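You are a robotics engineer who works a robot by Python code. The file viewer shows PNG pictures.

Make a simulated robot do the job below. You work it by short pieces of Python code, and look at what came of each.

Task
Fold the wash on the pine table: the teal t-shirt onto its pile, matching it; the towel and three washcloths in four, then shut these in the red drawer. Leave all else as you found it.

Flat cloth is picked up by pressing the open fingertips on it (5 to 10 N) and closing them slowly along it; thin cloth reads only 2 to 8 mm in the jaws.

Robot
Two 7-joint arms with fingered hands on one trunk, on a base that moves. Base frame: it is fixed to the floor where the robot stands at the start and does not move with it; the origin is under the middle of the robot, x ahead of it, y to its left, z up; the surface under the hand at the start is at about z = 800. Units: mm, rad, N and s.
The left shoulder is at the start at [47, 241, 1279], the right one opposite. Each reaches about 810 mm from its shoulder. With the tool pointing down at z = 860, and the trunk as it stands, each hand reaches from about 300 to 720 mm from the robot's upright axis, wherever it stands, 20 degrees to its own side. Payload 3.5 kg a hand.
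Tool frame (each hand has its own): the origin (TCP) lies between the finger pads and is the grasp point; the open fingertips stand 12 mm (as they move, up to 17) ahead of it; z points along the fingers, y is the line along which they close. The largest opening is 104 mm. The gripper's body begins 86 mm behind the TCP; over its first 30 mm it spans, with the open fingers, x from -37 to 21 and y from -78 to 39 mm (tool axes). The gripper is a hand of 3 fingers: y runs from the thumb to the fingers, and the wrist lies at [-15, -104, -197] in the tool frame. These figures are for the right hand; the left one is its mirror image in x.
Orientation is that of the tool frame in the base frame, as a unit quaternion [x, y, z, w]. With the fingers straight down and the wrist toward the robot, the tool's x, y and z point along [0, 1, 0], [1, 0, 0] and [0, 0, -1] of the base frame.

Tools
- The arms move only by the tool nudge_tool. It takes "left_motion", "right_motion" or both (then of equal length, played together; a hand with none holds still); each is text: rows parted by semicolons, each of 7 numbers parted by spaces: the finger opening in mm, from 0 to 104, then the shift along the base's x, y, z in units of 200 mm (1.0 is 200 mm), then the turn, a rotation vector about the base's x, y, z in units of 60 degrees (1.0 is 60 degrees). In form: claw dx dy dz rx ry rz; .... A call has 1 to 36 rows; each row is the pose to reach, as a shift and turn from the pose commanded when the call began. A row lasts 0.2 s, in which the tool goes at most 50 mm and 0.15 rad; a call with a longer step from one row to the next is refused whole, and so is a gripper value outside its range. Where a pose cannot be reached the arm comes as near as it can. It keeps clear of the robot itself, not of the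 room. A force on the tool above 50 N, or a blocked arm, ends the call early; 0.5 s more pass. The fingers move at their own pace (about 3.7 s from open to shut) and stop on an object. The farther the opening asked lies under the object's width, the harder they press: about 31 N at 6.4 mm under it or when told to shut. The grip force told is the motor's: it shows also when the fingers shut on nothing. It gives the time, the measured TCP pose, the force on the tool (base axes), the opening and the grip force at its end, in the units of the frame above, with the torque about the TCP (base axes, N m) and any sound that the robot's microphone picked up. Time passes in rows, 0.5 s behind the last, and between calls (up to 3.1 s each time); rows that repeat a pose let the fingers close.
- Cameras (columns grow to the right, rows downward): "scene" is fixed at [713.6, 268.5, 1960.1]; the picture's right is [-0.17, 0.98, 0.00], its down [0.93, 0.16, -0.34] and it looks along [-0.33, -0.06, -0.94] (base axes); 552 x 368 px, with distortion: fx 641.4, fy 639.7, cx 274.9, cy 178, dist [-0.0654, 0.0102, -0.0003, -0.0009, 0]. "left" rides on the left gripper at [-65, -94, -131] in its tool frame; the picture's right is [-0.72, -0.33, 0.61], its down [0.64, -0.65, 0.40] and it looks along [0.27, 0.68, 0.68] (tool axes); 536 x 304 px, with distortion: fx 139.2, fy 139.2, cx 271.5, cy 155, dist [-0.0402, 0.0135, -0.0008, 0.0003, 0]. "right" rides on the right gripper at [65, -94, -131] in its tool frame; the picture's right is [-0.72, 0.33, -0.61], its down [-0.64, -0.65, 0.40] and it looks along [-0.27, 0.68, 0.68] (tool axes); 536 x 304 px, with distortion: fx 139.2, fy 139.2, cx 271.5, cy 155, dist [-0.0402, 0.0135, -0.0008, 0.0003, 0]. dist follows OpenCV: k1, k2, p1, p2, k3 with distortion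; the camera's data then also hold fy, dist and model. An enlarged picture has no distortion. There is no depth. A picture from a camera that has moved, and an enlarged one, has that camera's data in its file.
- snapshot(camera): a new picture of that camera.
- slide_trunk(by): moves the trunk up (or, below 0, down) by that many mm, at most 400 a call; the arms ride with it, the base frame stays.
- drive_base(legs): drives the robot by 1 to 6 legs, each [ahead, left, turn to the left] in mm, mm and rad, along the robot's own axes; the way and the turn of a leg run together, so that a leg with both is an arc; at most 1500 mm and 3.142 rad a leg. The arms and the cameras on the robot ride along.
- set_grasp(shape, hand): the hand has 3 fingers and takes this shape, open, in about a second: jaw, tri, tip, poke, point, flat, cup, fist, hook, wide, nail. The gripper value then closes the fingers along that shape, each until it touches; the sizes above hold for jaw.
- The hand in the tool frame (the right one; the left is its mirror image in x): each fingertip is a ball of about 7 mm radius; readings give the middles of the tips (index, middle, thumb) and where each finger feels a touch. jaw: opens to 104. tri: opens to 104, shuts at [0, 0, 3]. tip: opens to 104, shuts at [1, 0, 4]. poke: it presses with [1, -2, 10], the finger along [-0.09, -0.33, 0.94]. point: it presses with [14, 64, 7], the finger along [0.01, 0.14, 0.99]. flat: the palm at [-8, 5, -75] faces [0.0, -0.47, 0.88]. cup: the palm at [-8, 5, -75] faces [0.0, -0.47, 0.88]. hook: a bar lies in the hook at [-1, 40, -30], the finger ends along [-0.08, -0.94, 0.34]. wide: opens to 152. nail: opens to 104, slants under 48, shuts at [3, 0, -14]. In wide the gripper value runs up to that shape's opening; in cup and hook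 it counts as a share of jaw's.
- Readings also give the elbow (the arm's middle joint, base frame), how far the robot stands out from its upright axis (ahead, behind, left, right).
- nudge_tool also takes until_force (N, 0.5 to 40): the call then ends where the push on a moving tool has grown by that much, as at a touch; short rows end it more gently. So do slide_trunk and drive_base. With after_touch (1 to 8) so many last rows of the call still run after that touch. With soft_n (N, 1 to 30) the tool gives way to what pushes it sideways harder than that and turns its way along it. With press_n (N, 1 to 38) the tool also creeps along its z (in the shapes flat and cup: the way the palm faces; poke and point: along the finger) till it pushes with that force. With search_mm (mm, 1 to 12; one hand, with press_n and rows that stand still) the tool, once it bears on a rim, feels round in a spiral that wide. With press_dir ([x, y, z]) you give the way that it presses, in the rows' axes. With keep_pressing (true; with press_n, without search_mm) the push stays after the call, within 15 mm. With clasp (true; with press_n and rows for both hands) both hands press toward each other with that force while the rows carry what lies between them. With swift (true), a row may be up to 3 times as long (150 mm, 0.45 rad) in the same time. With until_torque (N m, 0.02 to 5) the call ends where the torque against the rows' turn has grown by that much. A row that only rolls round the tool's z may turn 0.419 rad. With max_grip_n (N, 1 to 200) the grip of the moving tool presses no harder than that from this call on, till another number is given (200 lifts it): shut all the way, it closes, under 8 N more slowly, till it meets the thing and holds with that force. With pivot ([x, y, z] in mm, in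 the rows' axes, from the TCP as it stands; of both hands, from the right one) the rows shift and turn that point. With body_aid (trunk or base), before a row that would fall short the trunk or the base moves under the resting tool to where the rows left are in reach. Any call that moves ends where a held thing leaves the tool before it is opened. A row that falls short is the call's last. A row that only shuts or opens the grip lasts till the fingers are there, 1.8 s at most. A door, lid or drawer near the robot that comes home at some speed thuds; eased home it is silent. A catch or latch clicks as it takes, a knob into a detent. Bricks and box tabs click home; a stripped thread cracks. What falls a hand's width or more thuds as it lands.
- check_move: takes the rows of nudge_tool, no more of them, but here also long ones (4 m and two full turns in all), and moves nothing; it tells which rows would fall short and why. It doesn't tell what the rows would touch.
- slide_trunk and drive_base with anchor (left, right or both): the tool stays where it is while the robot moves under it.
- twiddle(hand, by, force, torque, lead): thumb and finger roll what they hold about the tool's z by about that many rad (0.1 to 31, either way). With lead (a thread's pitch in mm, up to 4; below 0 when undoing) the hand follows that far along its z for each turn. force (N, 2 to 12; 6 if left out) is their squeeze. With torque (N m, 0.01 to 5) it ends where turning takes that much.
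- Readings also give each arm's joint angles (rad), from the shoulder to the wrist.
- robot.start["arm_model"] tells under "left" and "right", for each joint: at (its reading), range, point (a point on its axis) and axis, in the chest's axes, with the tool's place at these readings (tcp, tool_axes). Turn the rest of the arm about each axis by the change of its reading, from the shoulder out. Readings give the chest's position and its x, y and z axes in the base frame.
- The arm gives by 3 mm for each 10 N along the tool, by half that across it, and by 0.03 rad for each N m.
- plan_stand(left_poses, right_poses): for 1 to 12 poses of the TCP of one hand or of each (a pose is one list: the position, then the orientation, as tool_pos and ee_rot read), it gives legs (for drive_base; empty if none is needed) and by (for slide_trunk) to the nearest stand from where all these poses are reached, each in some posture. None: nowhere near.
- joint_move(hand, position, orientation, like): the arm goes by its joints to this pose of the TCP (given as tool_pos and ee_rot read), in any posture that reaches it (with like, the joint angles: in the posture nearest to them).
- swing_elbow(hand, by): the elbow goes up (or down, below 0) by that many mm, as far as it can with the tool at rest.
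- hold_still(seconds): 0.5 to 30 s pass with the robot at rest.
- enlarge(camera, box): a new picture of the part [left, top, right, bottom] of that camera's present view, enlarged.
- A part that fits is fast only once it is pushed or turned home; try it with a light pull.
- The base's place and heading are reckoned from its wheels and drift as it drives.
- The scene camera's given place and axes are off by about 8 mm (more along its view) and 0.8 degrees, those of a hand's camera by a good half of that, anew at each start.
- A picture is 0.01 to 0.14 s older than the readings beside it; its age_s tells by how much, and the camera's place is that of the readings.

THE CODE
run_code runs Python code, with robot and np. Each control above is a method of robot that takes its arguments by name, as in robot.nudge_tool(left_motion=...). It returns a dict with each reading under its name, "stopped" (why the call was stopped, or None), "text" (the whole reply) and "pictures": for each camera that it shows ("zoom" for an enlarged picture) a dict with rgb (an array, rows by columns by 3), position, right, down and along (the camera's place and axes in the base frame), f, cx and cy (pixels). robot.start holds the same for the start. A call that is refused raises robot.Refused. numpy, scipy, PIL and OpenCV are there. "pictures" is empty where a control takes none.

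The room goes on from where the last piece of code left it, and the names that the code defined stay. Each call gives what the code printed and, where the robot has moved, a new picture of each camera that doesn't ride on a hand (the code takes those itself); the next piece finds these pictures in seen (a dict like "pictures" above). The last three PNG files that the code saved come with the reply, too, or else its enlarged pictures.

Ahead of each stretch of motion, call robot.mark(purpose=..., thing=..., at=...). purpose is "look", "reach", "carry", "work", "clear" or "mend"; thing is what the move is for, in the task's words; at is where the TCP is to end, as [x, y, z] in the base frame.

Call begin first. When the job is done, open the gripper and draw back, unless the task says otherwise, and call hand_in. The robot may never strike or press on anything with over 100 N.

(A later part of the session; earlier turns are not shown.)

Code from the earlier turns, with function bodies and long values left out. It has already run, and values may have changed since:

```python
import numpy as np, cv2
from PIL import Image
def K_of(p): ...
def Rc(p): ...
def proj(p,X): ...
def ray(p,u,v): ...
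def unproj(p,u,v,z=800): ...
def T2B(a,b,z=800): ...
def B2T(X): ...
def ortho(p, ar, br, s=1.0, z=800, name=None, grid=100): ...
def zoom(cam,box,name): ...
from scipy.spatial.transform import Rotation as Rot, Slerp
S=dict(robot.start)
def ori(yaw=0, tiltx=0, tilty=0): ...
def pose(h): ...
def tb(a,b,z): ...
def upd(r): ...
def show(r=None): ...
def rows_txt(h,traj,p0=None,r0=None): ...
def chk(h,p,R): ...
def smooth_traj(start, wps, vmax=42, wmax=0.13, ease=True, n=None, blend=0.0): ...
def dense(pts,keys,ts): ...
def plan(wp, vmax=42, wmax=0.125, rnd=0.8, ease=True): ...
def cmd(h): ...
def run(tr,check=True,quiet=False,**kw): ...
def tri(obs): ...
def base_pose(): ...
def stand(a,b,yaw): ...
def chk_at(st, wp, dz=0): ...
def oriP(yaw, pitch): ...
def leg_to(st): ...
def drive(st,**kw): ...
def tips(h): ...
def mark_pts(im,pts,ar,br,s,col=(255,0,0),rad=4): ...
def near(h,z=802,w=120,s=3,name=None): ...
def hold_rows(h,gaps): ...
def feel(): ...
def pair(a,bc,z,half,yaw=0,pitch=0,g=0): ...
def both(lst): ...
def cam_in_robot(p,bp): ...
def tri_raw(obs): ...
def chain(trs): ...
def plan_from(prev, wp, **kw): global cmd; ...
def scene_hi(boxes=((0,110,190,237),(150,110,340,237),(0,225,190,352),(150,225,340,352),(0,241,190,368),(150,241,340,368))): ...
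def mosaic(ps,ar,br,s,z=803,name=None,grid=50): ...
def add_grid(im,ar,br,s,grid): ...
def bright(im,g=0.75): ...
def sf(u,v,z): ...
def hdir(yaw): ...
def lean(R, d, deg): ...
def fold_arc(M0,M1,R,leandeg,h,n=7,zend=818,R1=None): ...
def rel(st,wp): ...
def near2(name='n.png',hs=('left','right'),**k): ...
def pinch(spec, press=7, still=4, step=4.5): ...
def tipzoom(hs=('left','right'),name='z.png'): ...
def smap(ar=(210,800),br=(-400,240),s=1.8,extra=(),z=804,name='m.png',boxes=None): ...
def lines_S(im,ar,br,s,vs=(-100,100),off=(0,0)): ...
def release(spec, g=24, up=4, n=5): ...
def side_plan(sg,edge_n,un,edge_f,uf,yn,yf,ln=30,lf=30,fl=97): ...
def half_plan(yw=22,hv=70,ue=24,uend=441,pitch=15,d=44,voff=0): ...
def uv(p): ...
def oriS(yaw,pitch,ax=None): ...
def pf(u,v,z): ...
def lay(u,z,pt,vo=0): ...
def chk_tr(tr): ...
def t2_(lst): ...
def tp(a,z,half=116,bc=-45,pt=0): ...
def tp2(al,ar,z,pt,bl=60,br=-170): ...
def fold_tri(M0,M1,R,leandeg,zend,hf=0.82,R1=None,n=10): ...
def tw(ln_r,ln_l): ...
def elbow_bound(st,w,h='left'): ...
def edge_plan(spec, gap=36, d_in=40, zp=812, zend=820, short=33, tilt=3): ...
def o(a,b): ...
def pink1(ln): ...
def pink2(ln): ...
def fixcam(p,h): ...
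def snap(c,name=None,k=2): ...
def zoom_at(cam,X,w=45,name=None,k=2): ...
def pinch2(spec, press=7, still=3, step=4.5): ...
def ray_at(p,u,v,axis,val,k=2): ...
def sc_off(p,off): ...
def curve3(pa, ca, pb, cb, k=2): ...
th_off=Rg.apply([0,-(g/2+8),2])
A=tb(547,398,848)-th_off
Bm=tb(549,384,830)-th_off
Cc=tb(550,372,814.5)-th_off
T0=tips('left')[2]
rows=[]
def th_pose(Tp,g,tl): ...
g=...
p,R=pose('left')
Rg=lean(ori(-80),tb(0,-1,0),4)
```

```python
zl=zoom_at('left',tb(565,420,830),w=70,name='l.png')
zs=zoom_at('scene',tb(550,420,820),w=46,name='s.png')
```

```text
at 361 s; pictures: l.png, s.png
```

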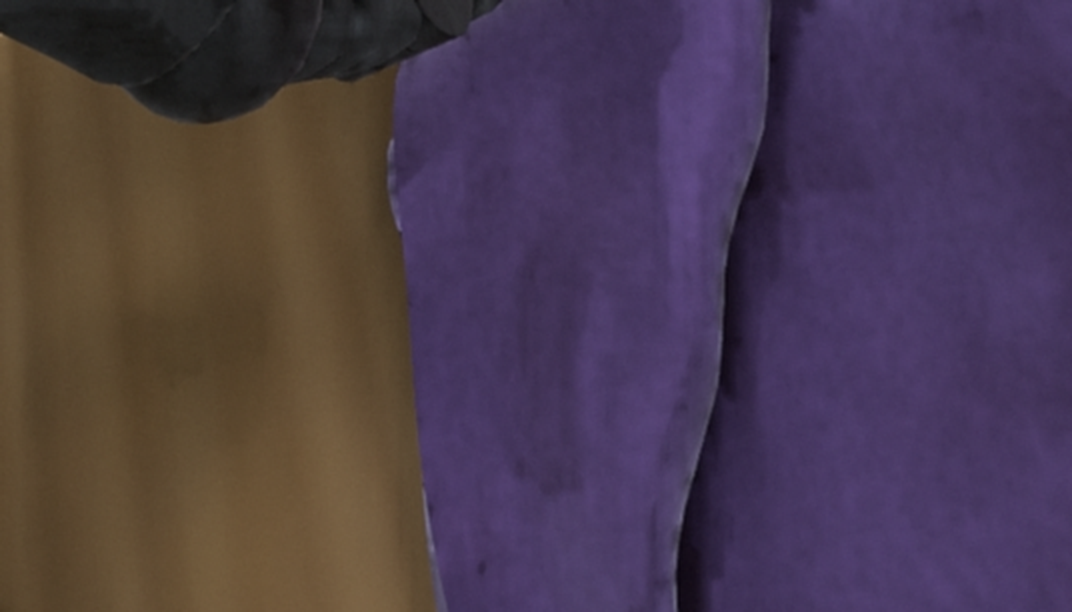

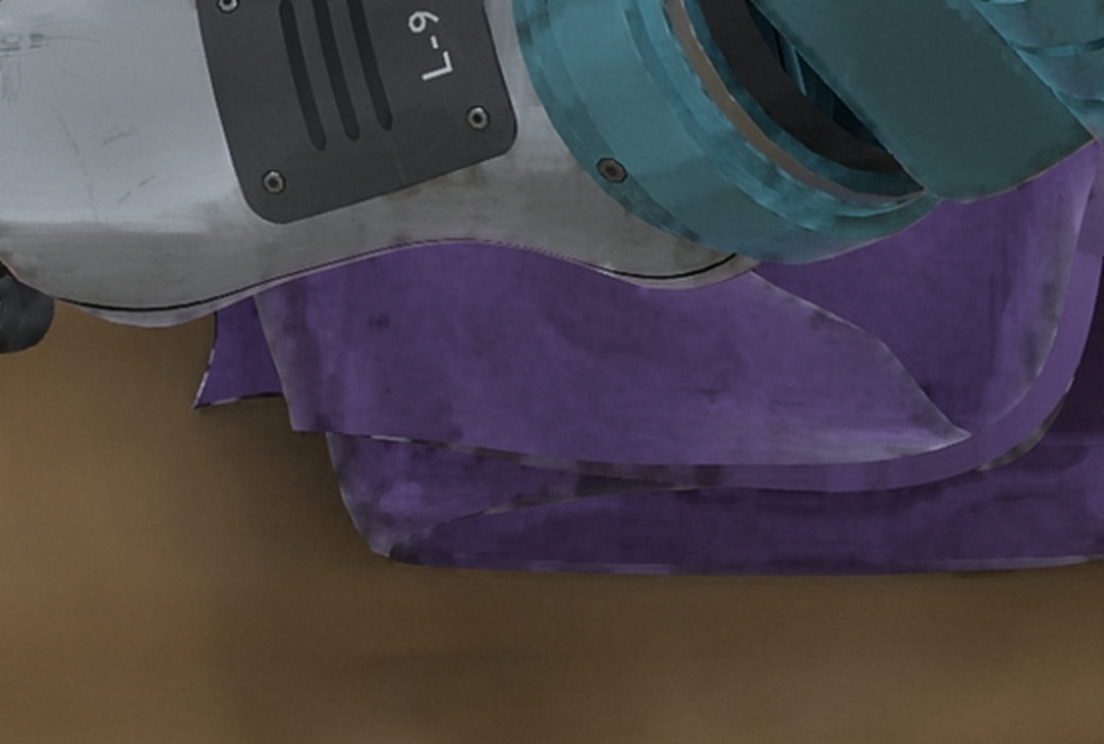

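```python
zs2=sc_off(zs,(12,-2))
cb=[(292,428),(360,435),(420,443),(500,458),(600,472),(700,476),(850,478)]
curve3(zl,[(399,70),(395,130),(400,220),(410,320),(418,430),(428,520),(440,600)],zs2,cb)
for tl in (25,35,45):
    Rk=lean(ori(-8),hdir(-8),tl)
    print(tl,chk_at(base_pose(),{'left':[(30,tb(590,395,870),Rk),(30,tb(555,395,845),Rk)]})[:200])
```

```text
(399, 70) (array([573.8, 381.1, 839.9]), [0.0, 0.0], (349, 434))
(395, 130) (array([575.6, 390.4, 842.9]), [0.0, 0.0], (418, 443))
(400, 220) (array([578.2, 403.3, 843.8]), [0.0, 0.0], (508, 459))
(410, 320) (array([580.2, 416.8, 844.5]), [0.0, 0.0], (601, 472))
(418, 430) (array([581.2, 429.9, 847.2]), [0.1, 0.1], (694, 476))
(428, 520) (array([581.6, 439.8, 848.8]), [0.1, 0.1], (764, 477))
(440, 600) (array([581.9, 448.1, 849.6]), [0.0, 0.0], (823, 478))
25 every row is in reach
35 every row is in reach
45 left hand would fall short: row 1 (row 1: the arm is stretched; short by 9.0 mm and 0.157 rad; another posture of the arm reaches the last pose; with body_aid the robot looks for a place from which th
at 361 s; pictures: scene
```

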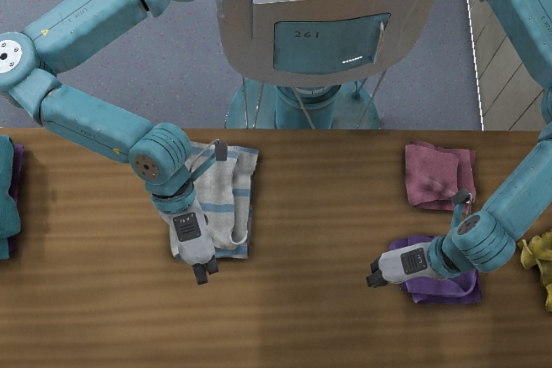

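```python
Rk=lean(ori(-6),hdir(-6),35)
C=tb(548,395,848)
robot.mark(purpose='mend',thing='purple washcloth',at=list(map(float,C)))
t1=plan({'left':[(32,tb(575,385,885),lean(ori(-25),hdir(-25),24)),(30,tb(581,392,858),Rk),(30,tb(576,392,848),Rk)]},vmax=22,rnd=0.5)
t2=plan_from(t1,{'left':[(30,C,Rk)]},vmax=9)
run(chain([t1,t2]))
tipzoom(('left',))
zs=zoom_at('scene',tb(530,420,820),w=75,name='s.png')
print(np.round([B2T(t) for t in tips('left')],1))
```

```text
t 364.7 stopped None base [-52.0, 221.3, 0.264] trunk [-227.0, 527.0]
  left T [548.3 395.9 848.1] F [-0.1, -2.3, 0.1] gap 29.4 grip 0.0 elb [ 349.  566. 1115.] q [1.731, 0.312, -1.731, 1.108, 1.597, -1.37, 0.611]
  right T [519.9  19.8 934.4] F [-1.2, 0.2, -0.4] gap 32.3 grip 0.1 elb [ 270. -255. 1100.] q [1.51, 1.145, -1.264, 2.171, 1.038, -1.257, 0.876]
[[563.2 388.2 832. ]
 [564.6 405.6 831.9]
 [527.7 398.1 858.8]]
at 365 s; pictures: scene, z.png, s.png
```

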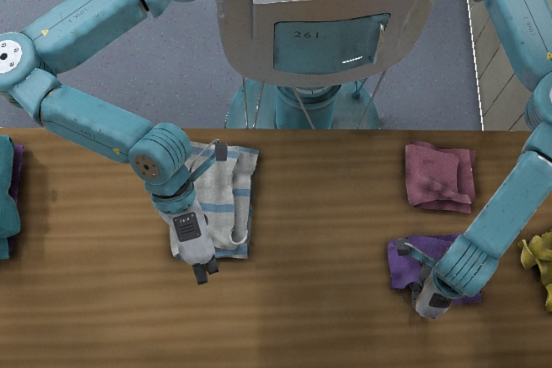

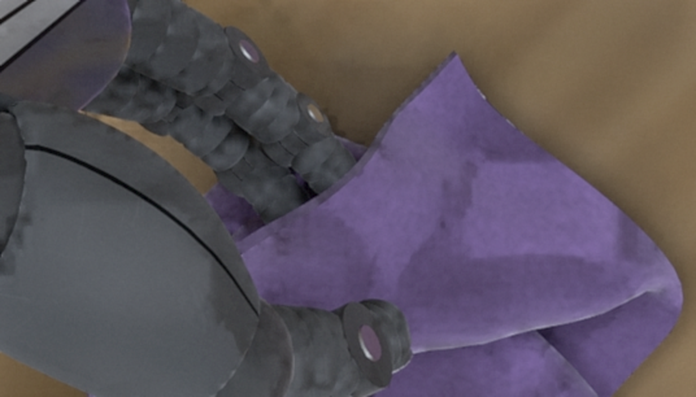

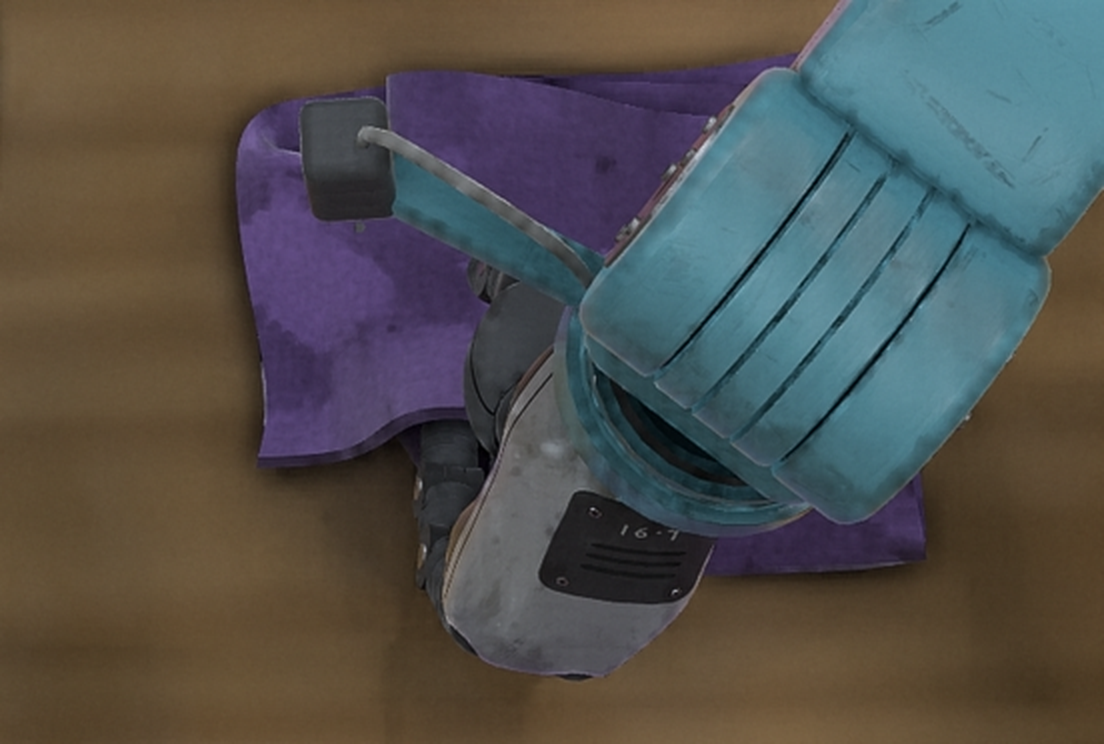

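```python
p,R=pose('left')
t2={'left':[(30*(1-k/7),p+tb(-2,-10,0)*k/7,R) for k in range(1,8)]+[(0,p+tb(-2,-10,0),R)]}
run(t2)
tipzoom(('left',))
Rend=lean(ori(-88),tb(0,1,0),18)
Rmid=Slerp([0,1],Rot.concatenate([R,Rend]))
wpF=[(0,tb(536,402,866),Rmid(0.22)),(0,tb(526,424,878),Rmid(0.48)),(0,tb(520,452,866),Rmid(0.75)),(0,tb(516,482,836),Rend)]
print(chk_at(base_pose(),{'left':wpF}))
if S['left_finger_gap']>1.5:
    run(plan({'left':wpF[:2]},vmax=20))
    snap('left','l.png')
    zs=zoom_at('scene',tb(530,420,820),w=75,name='s.png')
```

```text
t 366.8 stopped None base [-52.0, 221.3, 0.264] trunk [-227.0, 527.0]
  left T [546.1 385.8 847.9] F [-0.3, -1.8, -0.2] gap 0.0 grip 31.0 elb [ 351.  561. 1114.] q [1.73, 0.295, -1.728, 1.112, 1.593, -1.374, 0.632]
  right T [519.9  19.8 934.4] F [-0.8, 0.0, -0.3] gap 32.3 grip 0.2 elb [ 270. -254. 1100.] q [1.51, 1.145, -1.264, 2.171, 1.038, -1.257, 0.876]
every row is in reach
at 368 s; pictures: scene, z.png
```

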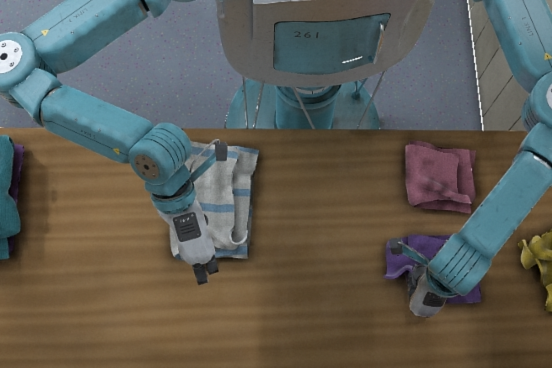

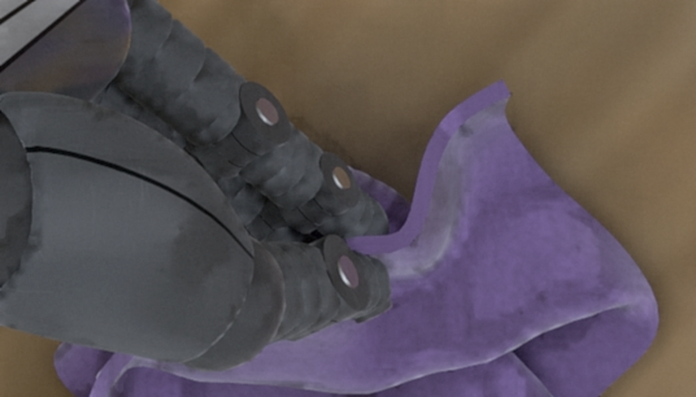

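```python
robot.mark(purpose='mend',thing='purple washcloth',at=list(map(float,wpF[-1][1])))
run(plan({'left':wpF[:2]},vmax=20))
tipzoom(('left',))
zs=zoom_at('scene',tb(530,420,820),w=75,name='s.png')
```

```text
t 370.5 stopped None base [-52.0, 221.3, 0.264] trunk [-227.0, 527.0]
  left T [526.1 424.  878.3] F [0.1, -1.1, -0.1] gap 0.0 grip 30.8 elb [ 287.  673. 1102.] q [1.646, 0.726, -1.543, 1.536, 1.695, -1.054, -0.073]
  right T [519.8  19.7 934.3] F [-1.1, 0.4, 0.1] gap 32.3 grip 0.0 elb [ 270. -254. 1100.] q [1.508, 1.145, -1.265, 2.169, 1.037, -1.255, 0.876]
at 372 s; pictures: scene, z.png, s.png
```

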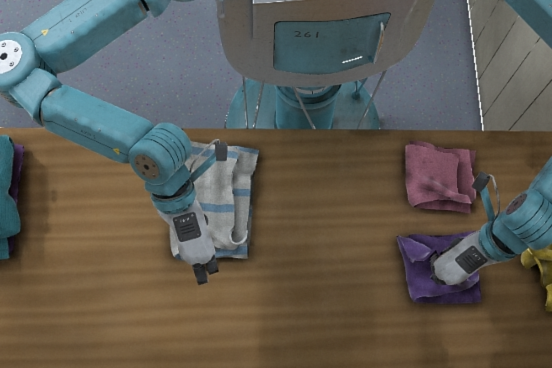

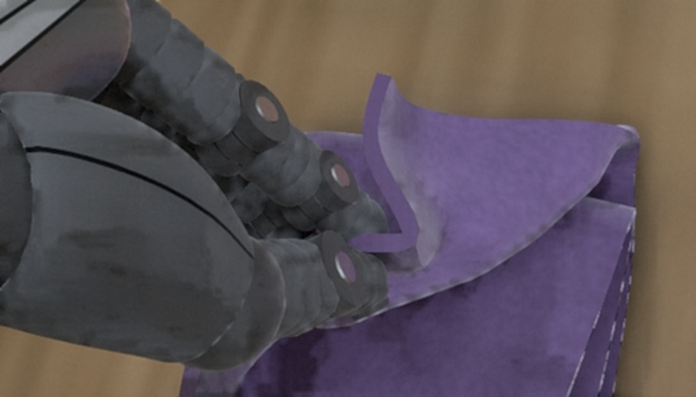

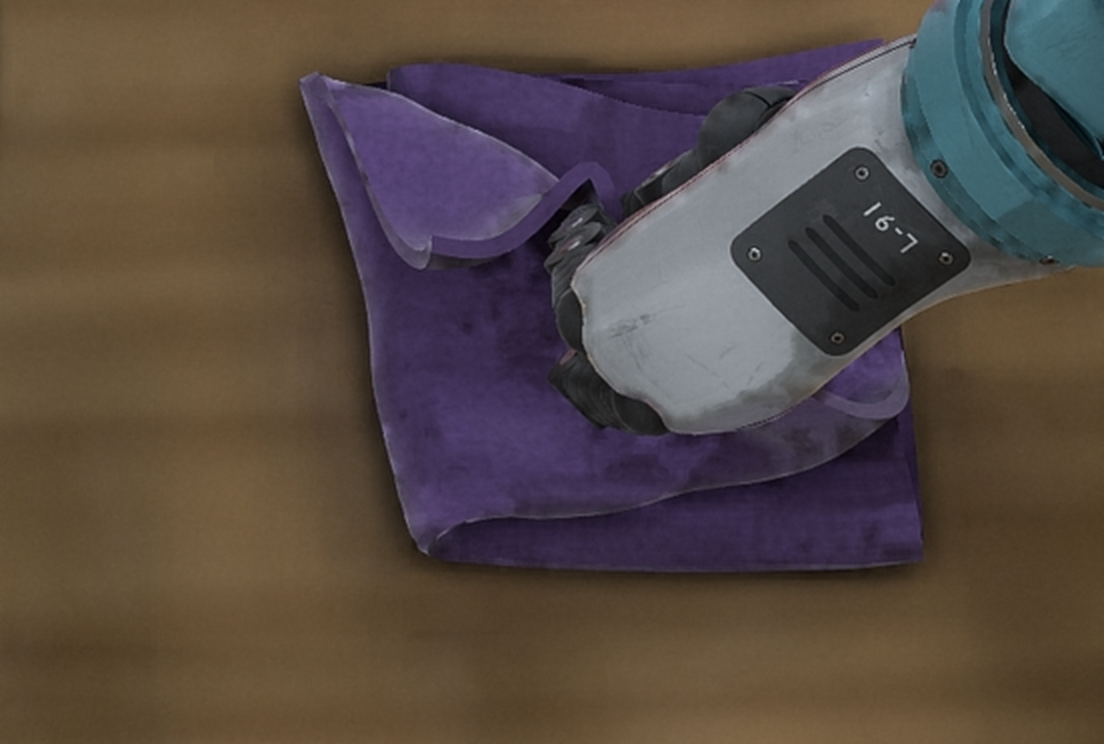

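```python
wpF2=[(0,tb(522,458,866),Rmid(0.75)),(0,tb(521,494,836),Rend)]
run(plan({'left':wpF2},vmax=20))
snap('left','l.png')
zs=zoom_at('scene',tb(530,440,820),w=75,name='s.png')
```

```text
t 377.6 stopped None base [-52.0, 221.3, 0.264] trunk [-227.0, 527.0]
  left T [520.5 493.  835.9] F [1.5, -0.2, -0.4] gap 0.0 grip 30.7 elb [ 256.  683. 1032.] q [1.288, 0.77, -1.187, 1.105, 2.225, -1.319, -1.527]
  right T [520.   19.7 934.3] F [-1.0, 1.0, 0.2] gap 32.3 grip 0.1 elb [ 270. -254. 1100.] q [1.508, 1.145, -1.265, 2.169, 1.037, -1.255, 0.876]
at 378 s; pictures: scene, l.png, s.png
```

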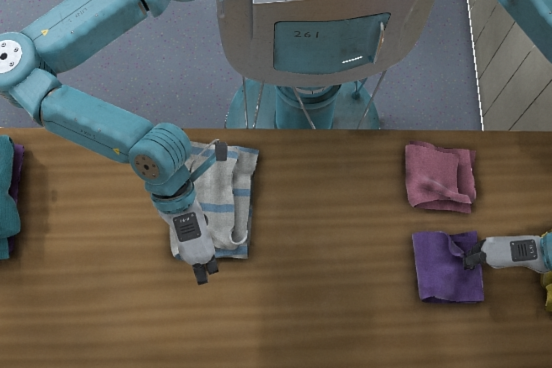

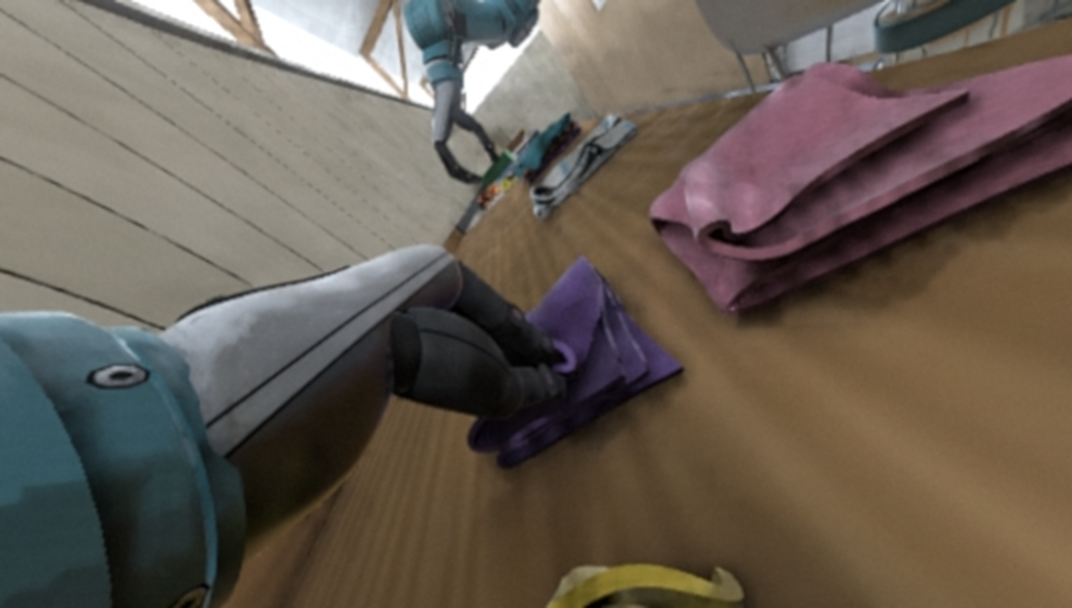

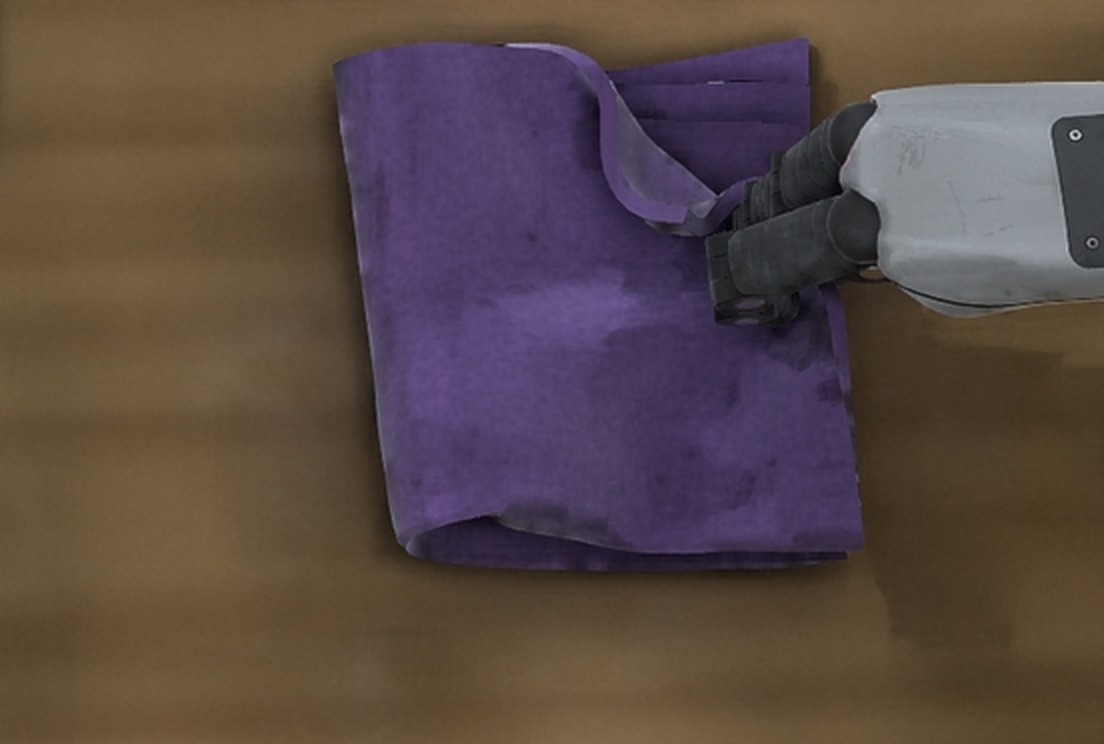

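```python
p,R=pose('left')
robot.mark(purpose='clear',thing='purple washcloth',at=list(map(float,tb(520,590,950))))
t1=release({'left':tb(-4,9,0)},g=24,up=4,n=5)
wp={'left':[(28,p+tb(-12,32,12),R),(32,p+tb(-10,48,50),lean(R,tb(0,-1,0),12)),(40,tb(520,590,960),lean(ori(-30),tb(0,-1,0),12))]}
t2=plan_from(t1,wp,vmax=30)
print(elbow_bound(base_pose(),t2['left']))
run(chain([t1,t2]))
snap('left','l.png')
smap(ar=(230,660),br=(330,640),s=2.2,name='m.png',boxes=((370,120,552,241),(370,210,552,331)),z=812)
```

```text
747
t 381.7 stopped None base [-52.0, 221.3, 0.264] trunk [-227.0, 527.0]
  left T [520.6 590.9 959.7] F [-0.8, -0.7, -0.1] gap 37.3 grip 0.1 elb [ 196.  746. 1125.] q [1.702, 1.115, -1.367, 1.805, 1.379, -1.196, 0.042]
  right T [519.9  19.8 934.4] F [-0.8, 0.8, -0.6] gap 32.3 grip 0.0 elb [ 270. -254. 1100.] q [1.51, 1.145, -1.264, 2.171, 1.038, -1.257, 0.876]
at 382 s; pictures: scene, l.png, m.png
```

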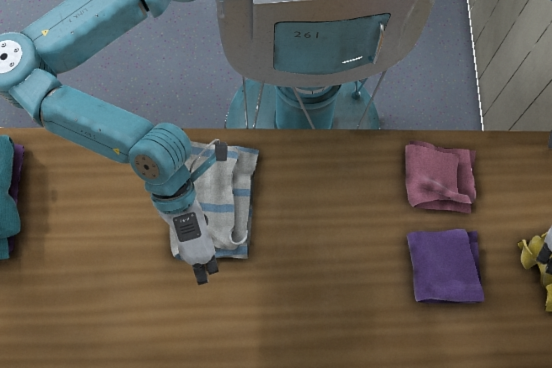

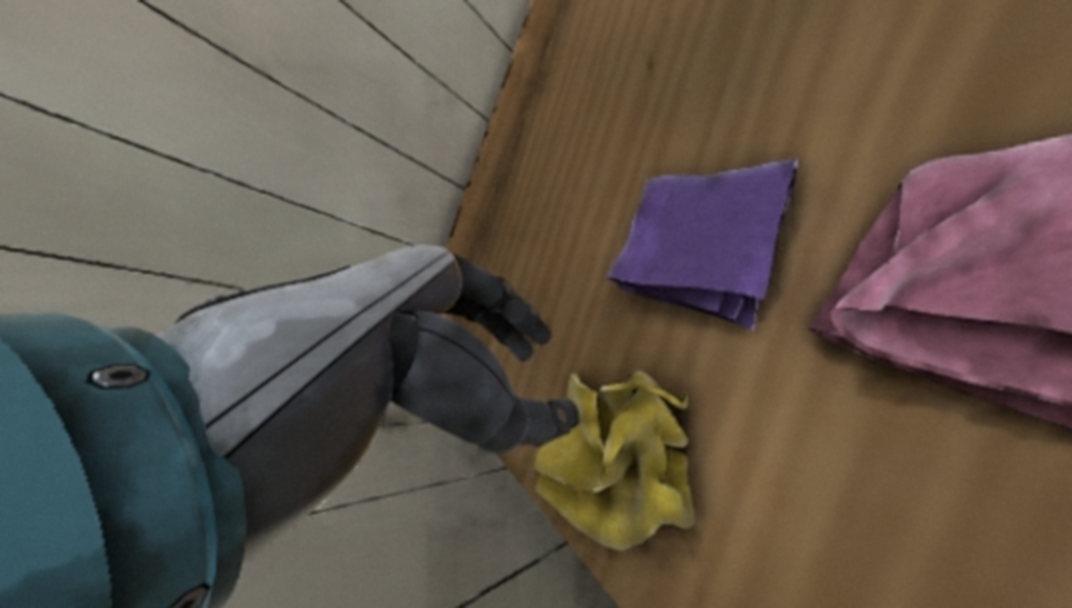

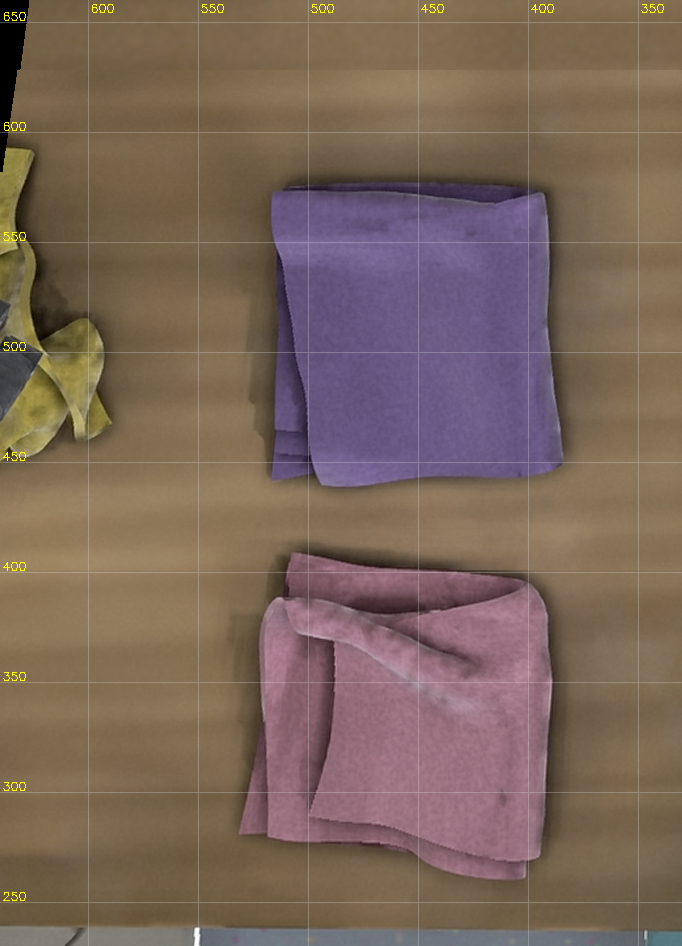

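```python
yl1=robot.enlarge(camera='left',box=[235,170,385,290])['pictures']['zoom']; yl1=fixcam(yl1,'left')
print(yl1['rgb'].shape)
Image.fromarray(bright(yl1['rgb'])).resize((yl1['rgb'].shape[1]*3,yl1['rgb'].shape[0]*3),Image.LANCZOS).save('l.png')
ys1=robot.enlarge(camera='scene',box=[472,215,552,325])['pictures']['zoom']; print(ys1['rgb'].shape)
Image.fromarray(bright(ys1['rgb'])).resize((ys1['rgb'].shape[1]*2,ys1['rgb'].shape[0]*2),Image.LANCZOS).save('s.png')
Image.fromarray(bright(ortho(yl1,(400,700),(560,860),3,z=815,grid=25))).save('n.png')
print(B2T(yl1['position']))
```

```text
(306, 536, 3)
(372, 552, 3)
[ 408.06000048  550.96153106 1085.78310504]
at 382 s; pictures: l.png, s.png, n.png
```

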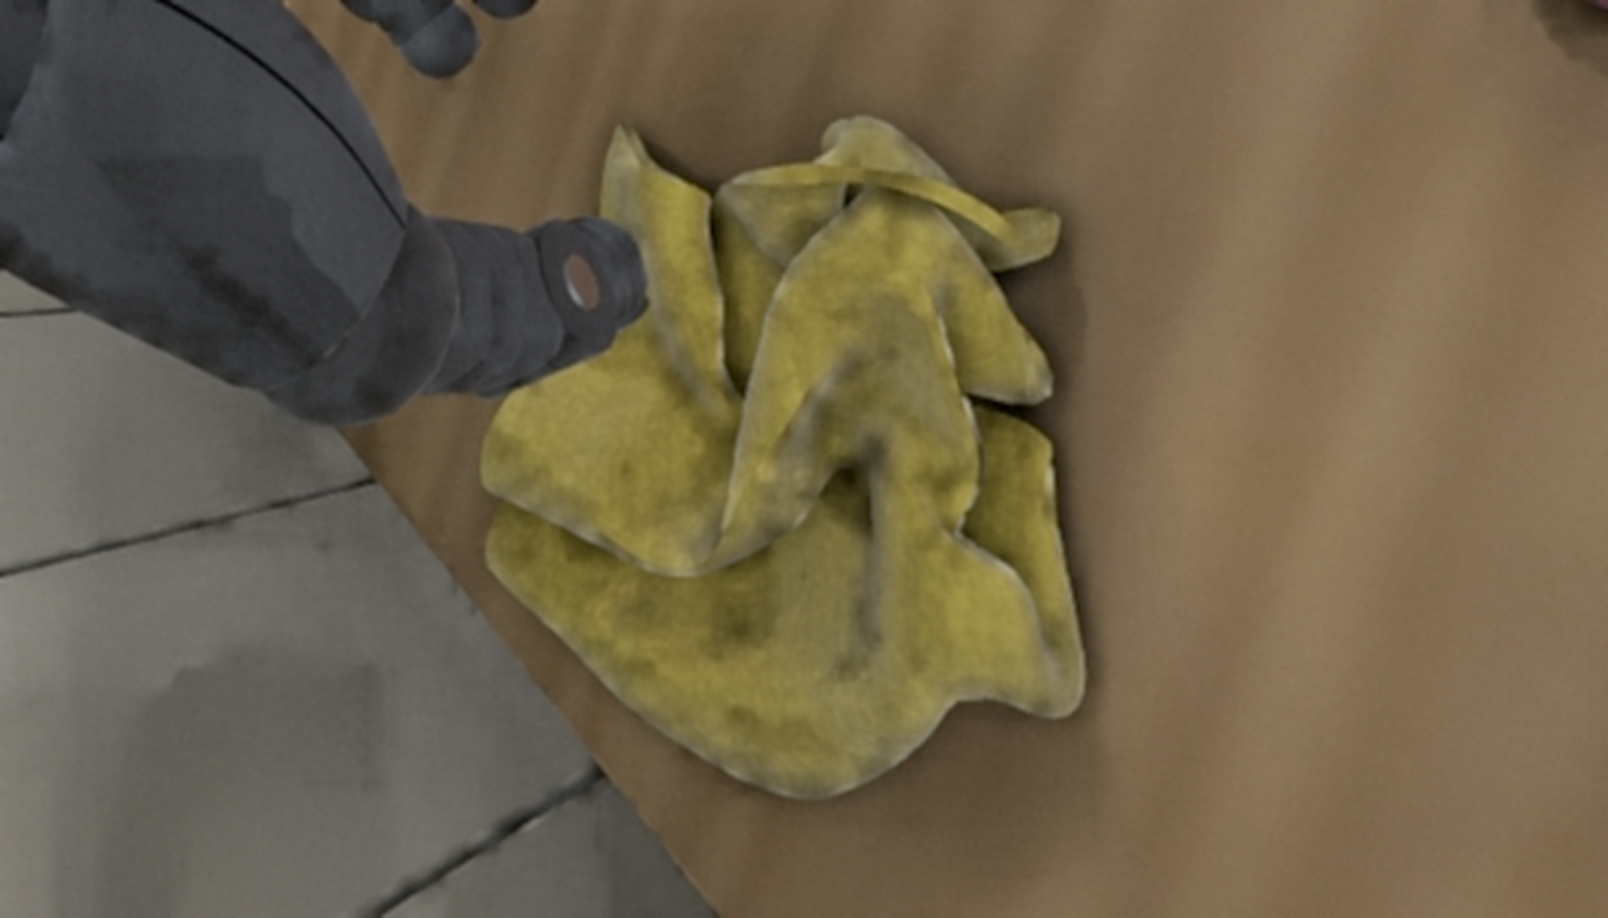

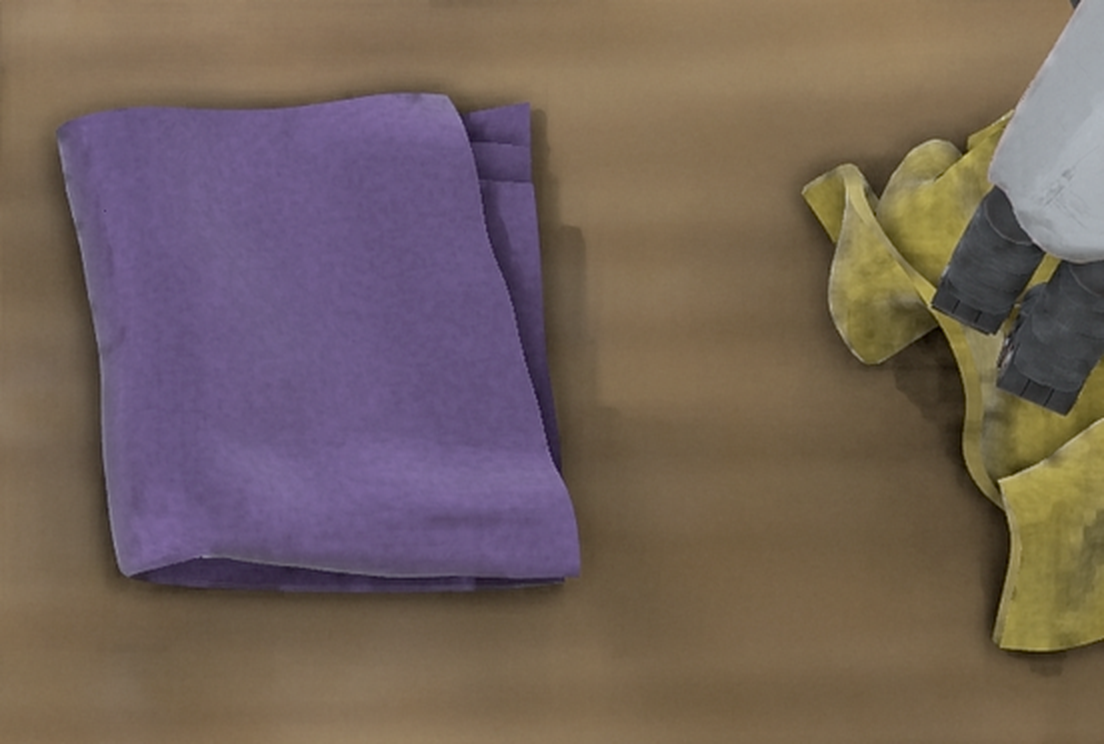

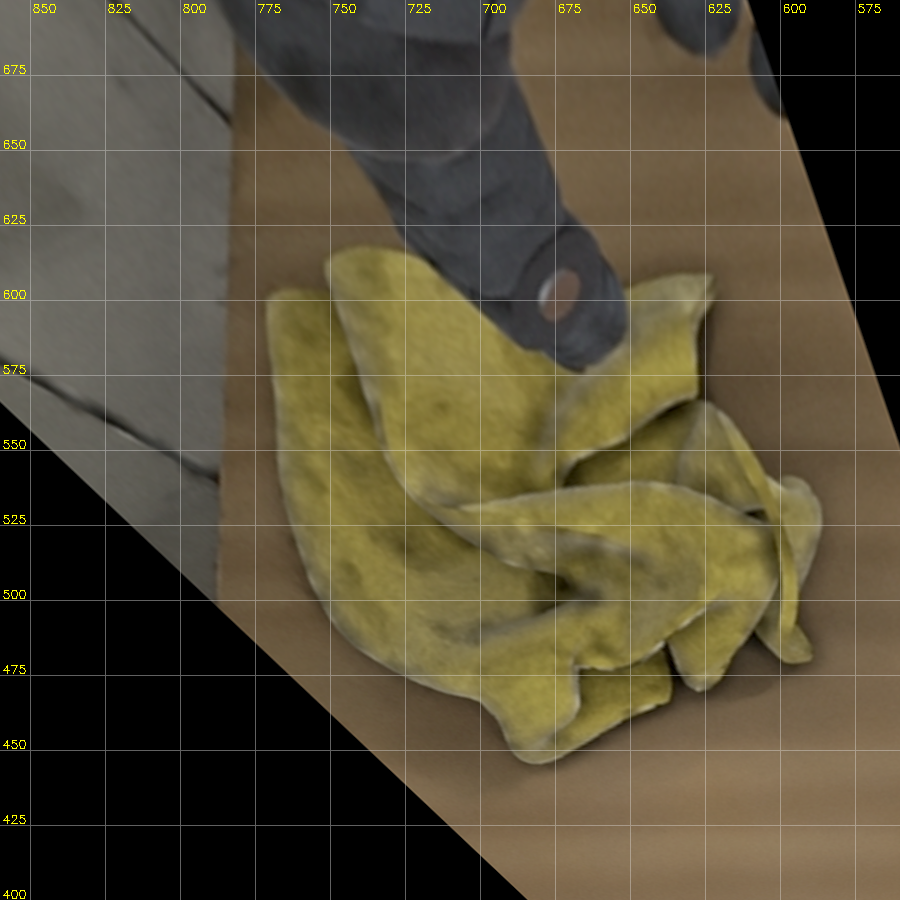

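```python
ys2=sc_off(ys1,(12,-2))
def t3(u,v,x,y_): return tri([(yl1,u/3-1/3,v/3-1/3),(ys2,x/2-.25,y_/2-.25)])
print('C1',t3(622,126,996,645))
print('fold',t3(712,195,1001,482))
print('C2',t3(1055,212,803,190),t3(1050,250,850,166))
print('bulge',t3(850,118,870,362))
print('band',t3(725,185,985,480),t3(850,175,945,320),t3(940,195,880,240))
```

```text
C1 (array([604.4, 621.4, 817.8]), [0.4, 0.4])
fold (array([562.1, 625.1, 824.7]), [0.5, 0.5])
C2 (array([480.5, 587.8, 815.9]), [1.4, 1.4]) (array([476.2, 595.5, 828. ]), [0.0, 0.0])
bulge (array([530. , 589.8, 830.2]), [2.9, 2.9])
band (array([561. , 621.7, 821.9]), [0.9, 0.9]) (array([520.6, 603.4, 842.4]), [5.7, 5.7]) (array([498.9, 594.8, 838.8]), [1.6, 1.6])
at 382 s; pictures: none, as the robot has not moved
```

```python
yw=-55
Rk=lean(ori(yw),hdir(yw),25)
H=tb(598,622,862)
print(chk_at(base_pose(),{'left':[(36,H,Rk),(36,tb(585,640,825),Rk)]}),elbow_bound(base_pose(),[(36,tb(585,640,825),Rk)]))
robot.mark(purpose='reach',thing='yellow washcloth',at=list(map(float,tb(588,636,825))))
run(plan({'left':[(36,H,Rk)]},vmax=32))
near2('n.png',hs=('left',),z=818)
yl2=zoom_at('left',tb(580,640,818),w=50,name='l.png')
```

```text
every row is in reach 658
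t 383.3 stopped None base [-52.0, 221.3, 0.264] trunk [-227.0, 527.0]
  left T [597.6 622.  862.1] F [-1.7, -1.4, 0.3] gap 35.6 grip 0.1 elb [ 324.  621. 1100.] q [1.646, 0.513, -1.443, 0.637, 1.623, -1.4, -0.942]
  right T [519.9  20.1 934.6] F [-1.4, 1.2, -0.2] gap 32.3 grip 0.1 elb [ 270. -254. 1100.] q [1.51, 1.143, -1.264, 2.171, 1.038, -1.257, 0.876]
at 383 s; pictures: scene, n.png, l.png
```

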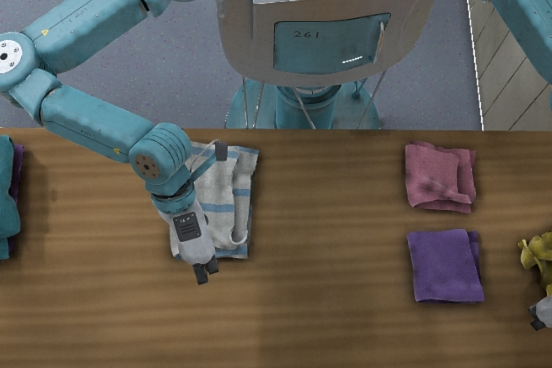

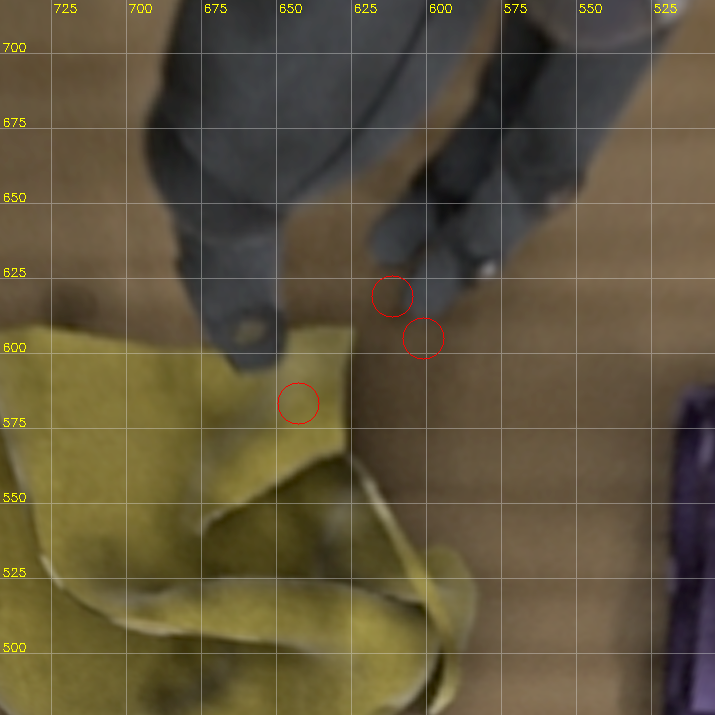

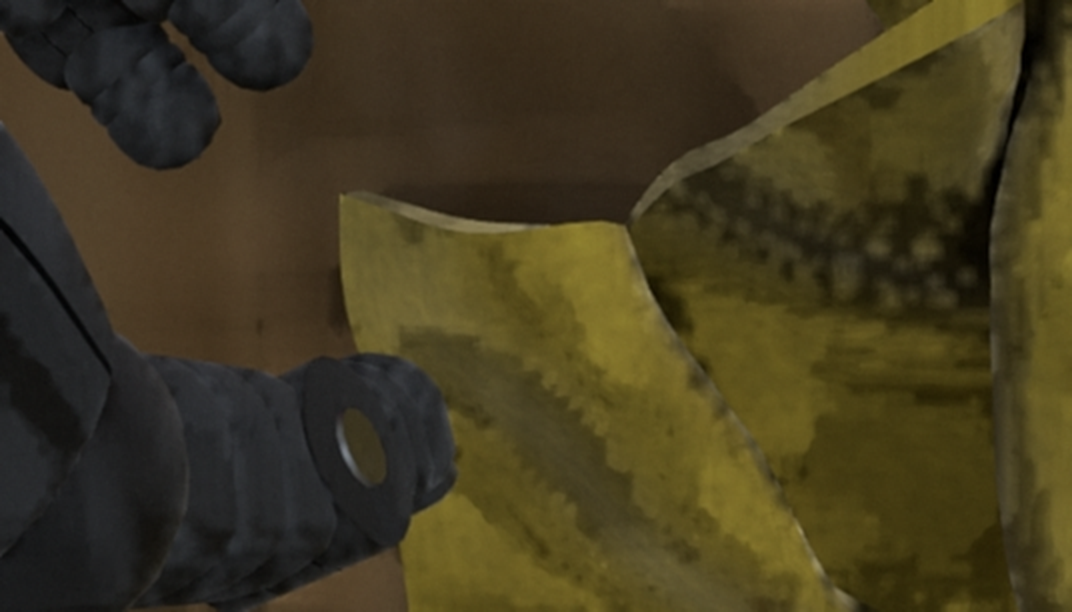

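```python
def t4(u,v,x,y_): return tri([(yl1,u/3-1/3,v/3-1/3),(yl2,x/2-.25,y_/2-.25)])
print('C1',t4(622,126,342,194),'fold',t4(712,195,628,226),'fold2',t4(725,380,830,585))
cb=np.array([(342,194),(341,250),(346,300),(358,350)],float)
for u,v in [(610,150),(602,190),(600,212)]:
    t=np.linspace(0,3,100); D=np.c_[np.interp(t,range(4),cb[:,0]),np.interp(t,range(4),cb[:,1])]
    print(min((t4(u,v,x,y_) for x,y_ in D),key=lambda r:r[1][0]))
cb=np.array([(342,194),(400,215),(480,233),(560,228),(628,226)],float)
for u,v in [(640,150),(655,168),(685,182)]:
    t=np.linspace(0,4,100); D=np.c_[np.interp(t,range(5),cb[:,0]),np.interp(t,range(5),cb[:,1])]
    print(min((t4(u,v,x,y_) for x,y_ in D),key=lambda r:r[1][0]))
```

```text
C1 (array([611.6, 624.8, 807.8]), [0.5, 0.5]) fold (array([567.2, 628.1, 815.1]), [1.0, 1.0]) fold2 (array([545.2, 673.1, 813.4]), [0.8, 0.8])
(array([610.3, 632.4, 811.9]), [0.0, 0.0])
(array([609.7, 646.1, 809.5]), [0.0, 0.0])
(array([607.4, 649.9, 811.3]), [2.5, 2.5])
(array([602. , 628.4, 807.7]), [0.0, 0.0])
(array([591.8, 629.9, 811.5]), [0.1, 0.1])
(array([584.1, 630.9, 804.8]), [0.0, 0.0])
at 383 s; pictures: none, as the robot has not moved
```

```python
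yw=-62
wy=edge_plan({'left':((600,627),tuple(B2T(tb(600,627,0)-hdir(yw)*200)[:2]),yw,0)},gap=38,d_in=42,tilt=3)['left']
print(chk_at(base_pose(),{'left':wy[:3]}),elbow_bound(base_pose(),wy[:3]),[np.round(B2T(x[1])) for x in wy[:3]])
run(plan({'left':[(38,wy[1][1]+[0,0,30],wy[1][2]),(38,wy[1][1]+[0,0,8],wy[1][2])]},vmax=20),quiet=True)
pinch({'left':(38,wy[2][1]-wy[1][1])},press=8,still=4)
tipzoom(('left',))
```

```text
every row is in reach 748 [array([592., 641., 867.]), array([592., 641., 812.]), array([584., 658., 812.])]
t 388.6 stopped None base [-52.0, 221.3, 0.264] trunk [-227.0, 527.0]
  left T [583.9 654.7 811.6] F [1.5, -4.0, 9.3] gap 5.0 grip 31.7 elb [ 293.  655. 1057.] q [1.436, 0.644, -1.175, 0.525, 1.869, -1.325, -1.431]
  right T [519.3  19.1 934.6] F [-0.7, 1.0, 0.2] gap 32.3 grip 0.0 elb [ 270. -254. 1100.] q [1.508, 1.145, -1.264, 2.169, 1.038, -1.255, 0.876]
    left [[-5.8, 9.0, 3.2], [11.0, 8.3, 3.1], [-2.7, -4.0, -0.3]] [-0.04, 0.01, 0.02]
at 389 s; pictures: scene, z.png
```

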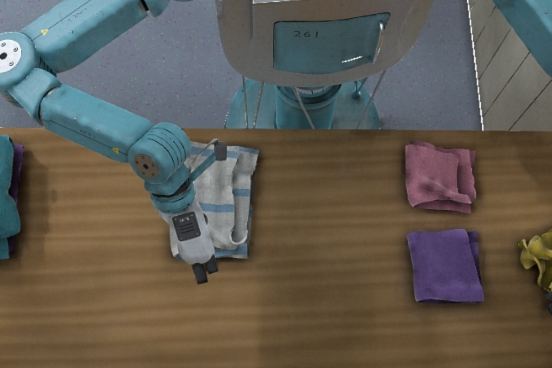

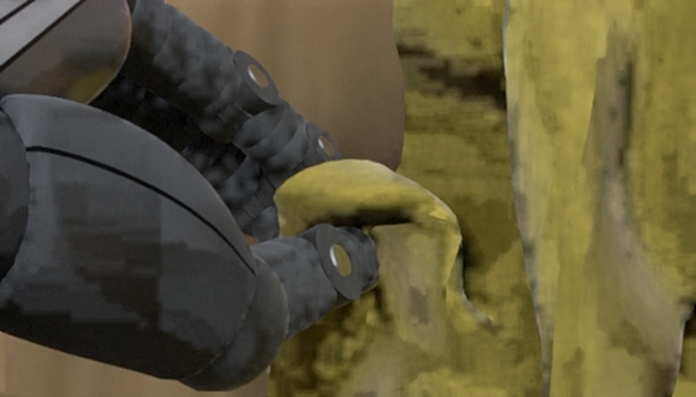

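```python
p,R=pose('left')
def oriY(yaw,pitch): return lean(ori(yaw),-hdir(yaw),pitch)
for pitch in (30,45,60):
    wl=[(0,tb(575,650,900),oriY(-50,pitch*0.15)),(0,tb(560,640,1050),oriY(-35,pitch*0.6)),(0,tb(560,610,1200),oriY(-25,pitch)),(0,tb(590,400,1210),oriY(-25,pitch)),(0,tb(600,240,1200),oriY(-25,pitch))]
    print(pitch,chk_at(base_pose(),{'left':wl})[:300],elbow_bound(base_pose(),wl))
```

```text
30 every row is in reach 758
45 every row is in reach 769
60 every row is in reach 775
at 389 s; pictures: scene
```

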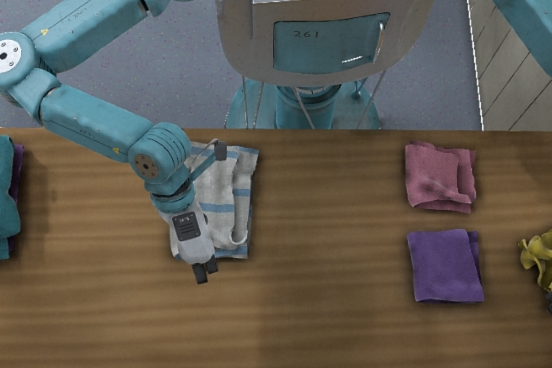

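```python
wl=[(0,tb(575,658,900),oriY(-52,4)),(0,tb(555,660,1050),oriY(-38,18)),(0,tb(555,640,1200),oriY(-28,30)),(0,tb(590,430,1215),oriY(-25,32)),(0,tb(620,250,1190),oriY(-25,32))]
print(chk_at(base_pose(),{'left':wl})[:300],elbow_bound(base_pose(),wl))
robot.mark(purpose='carry',thing='yellow washcloth',at=list(map(float,wl[-1][1])))
run(plan({'left':wl},vmax=40))
snap('left','l.png'); snap('right','r.png')
```

```text
every row is in reach 770
t 393.4 stopped None base [-52.0, 221.3, 0.264] trunk [-227.0, 527.0]
  left T [ 619.7  253.7 1185.2] F [0.2, 1.9, -2.3] gap 2.6 grip 30.9 elb [ 340.  579. 1186.] q [1.923, 0.356, -1.218, 1.607, 0.901, -1.091, 0.833]
  right T [520.   20.  934.4] F [-1.1, 1.4, 0.0] gap 32.3 grip 0.1 elb [ 270. -254. 1100.] q [1.508, 1.143, -1.265, 2.169, 1.037, -1.255, 0.876]
at 395 s; pictures: scene, l.png, r.png
```

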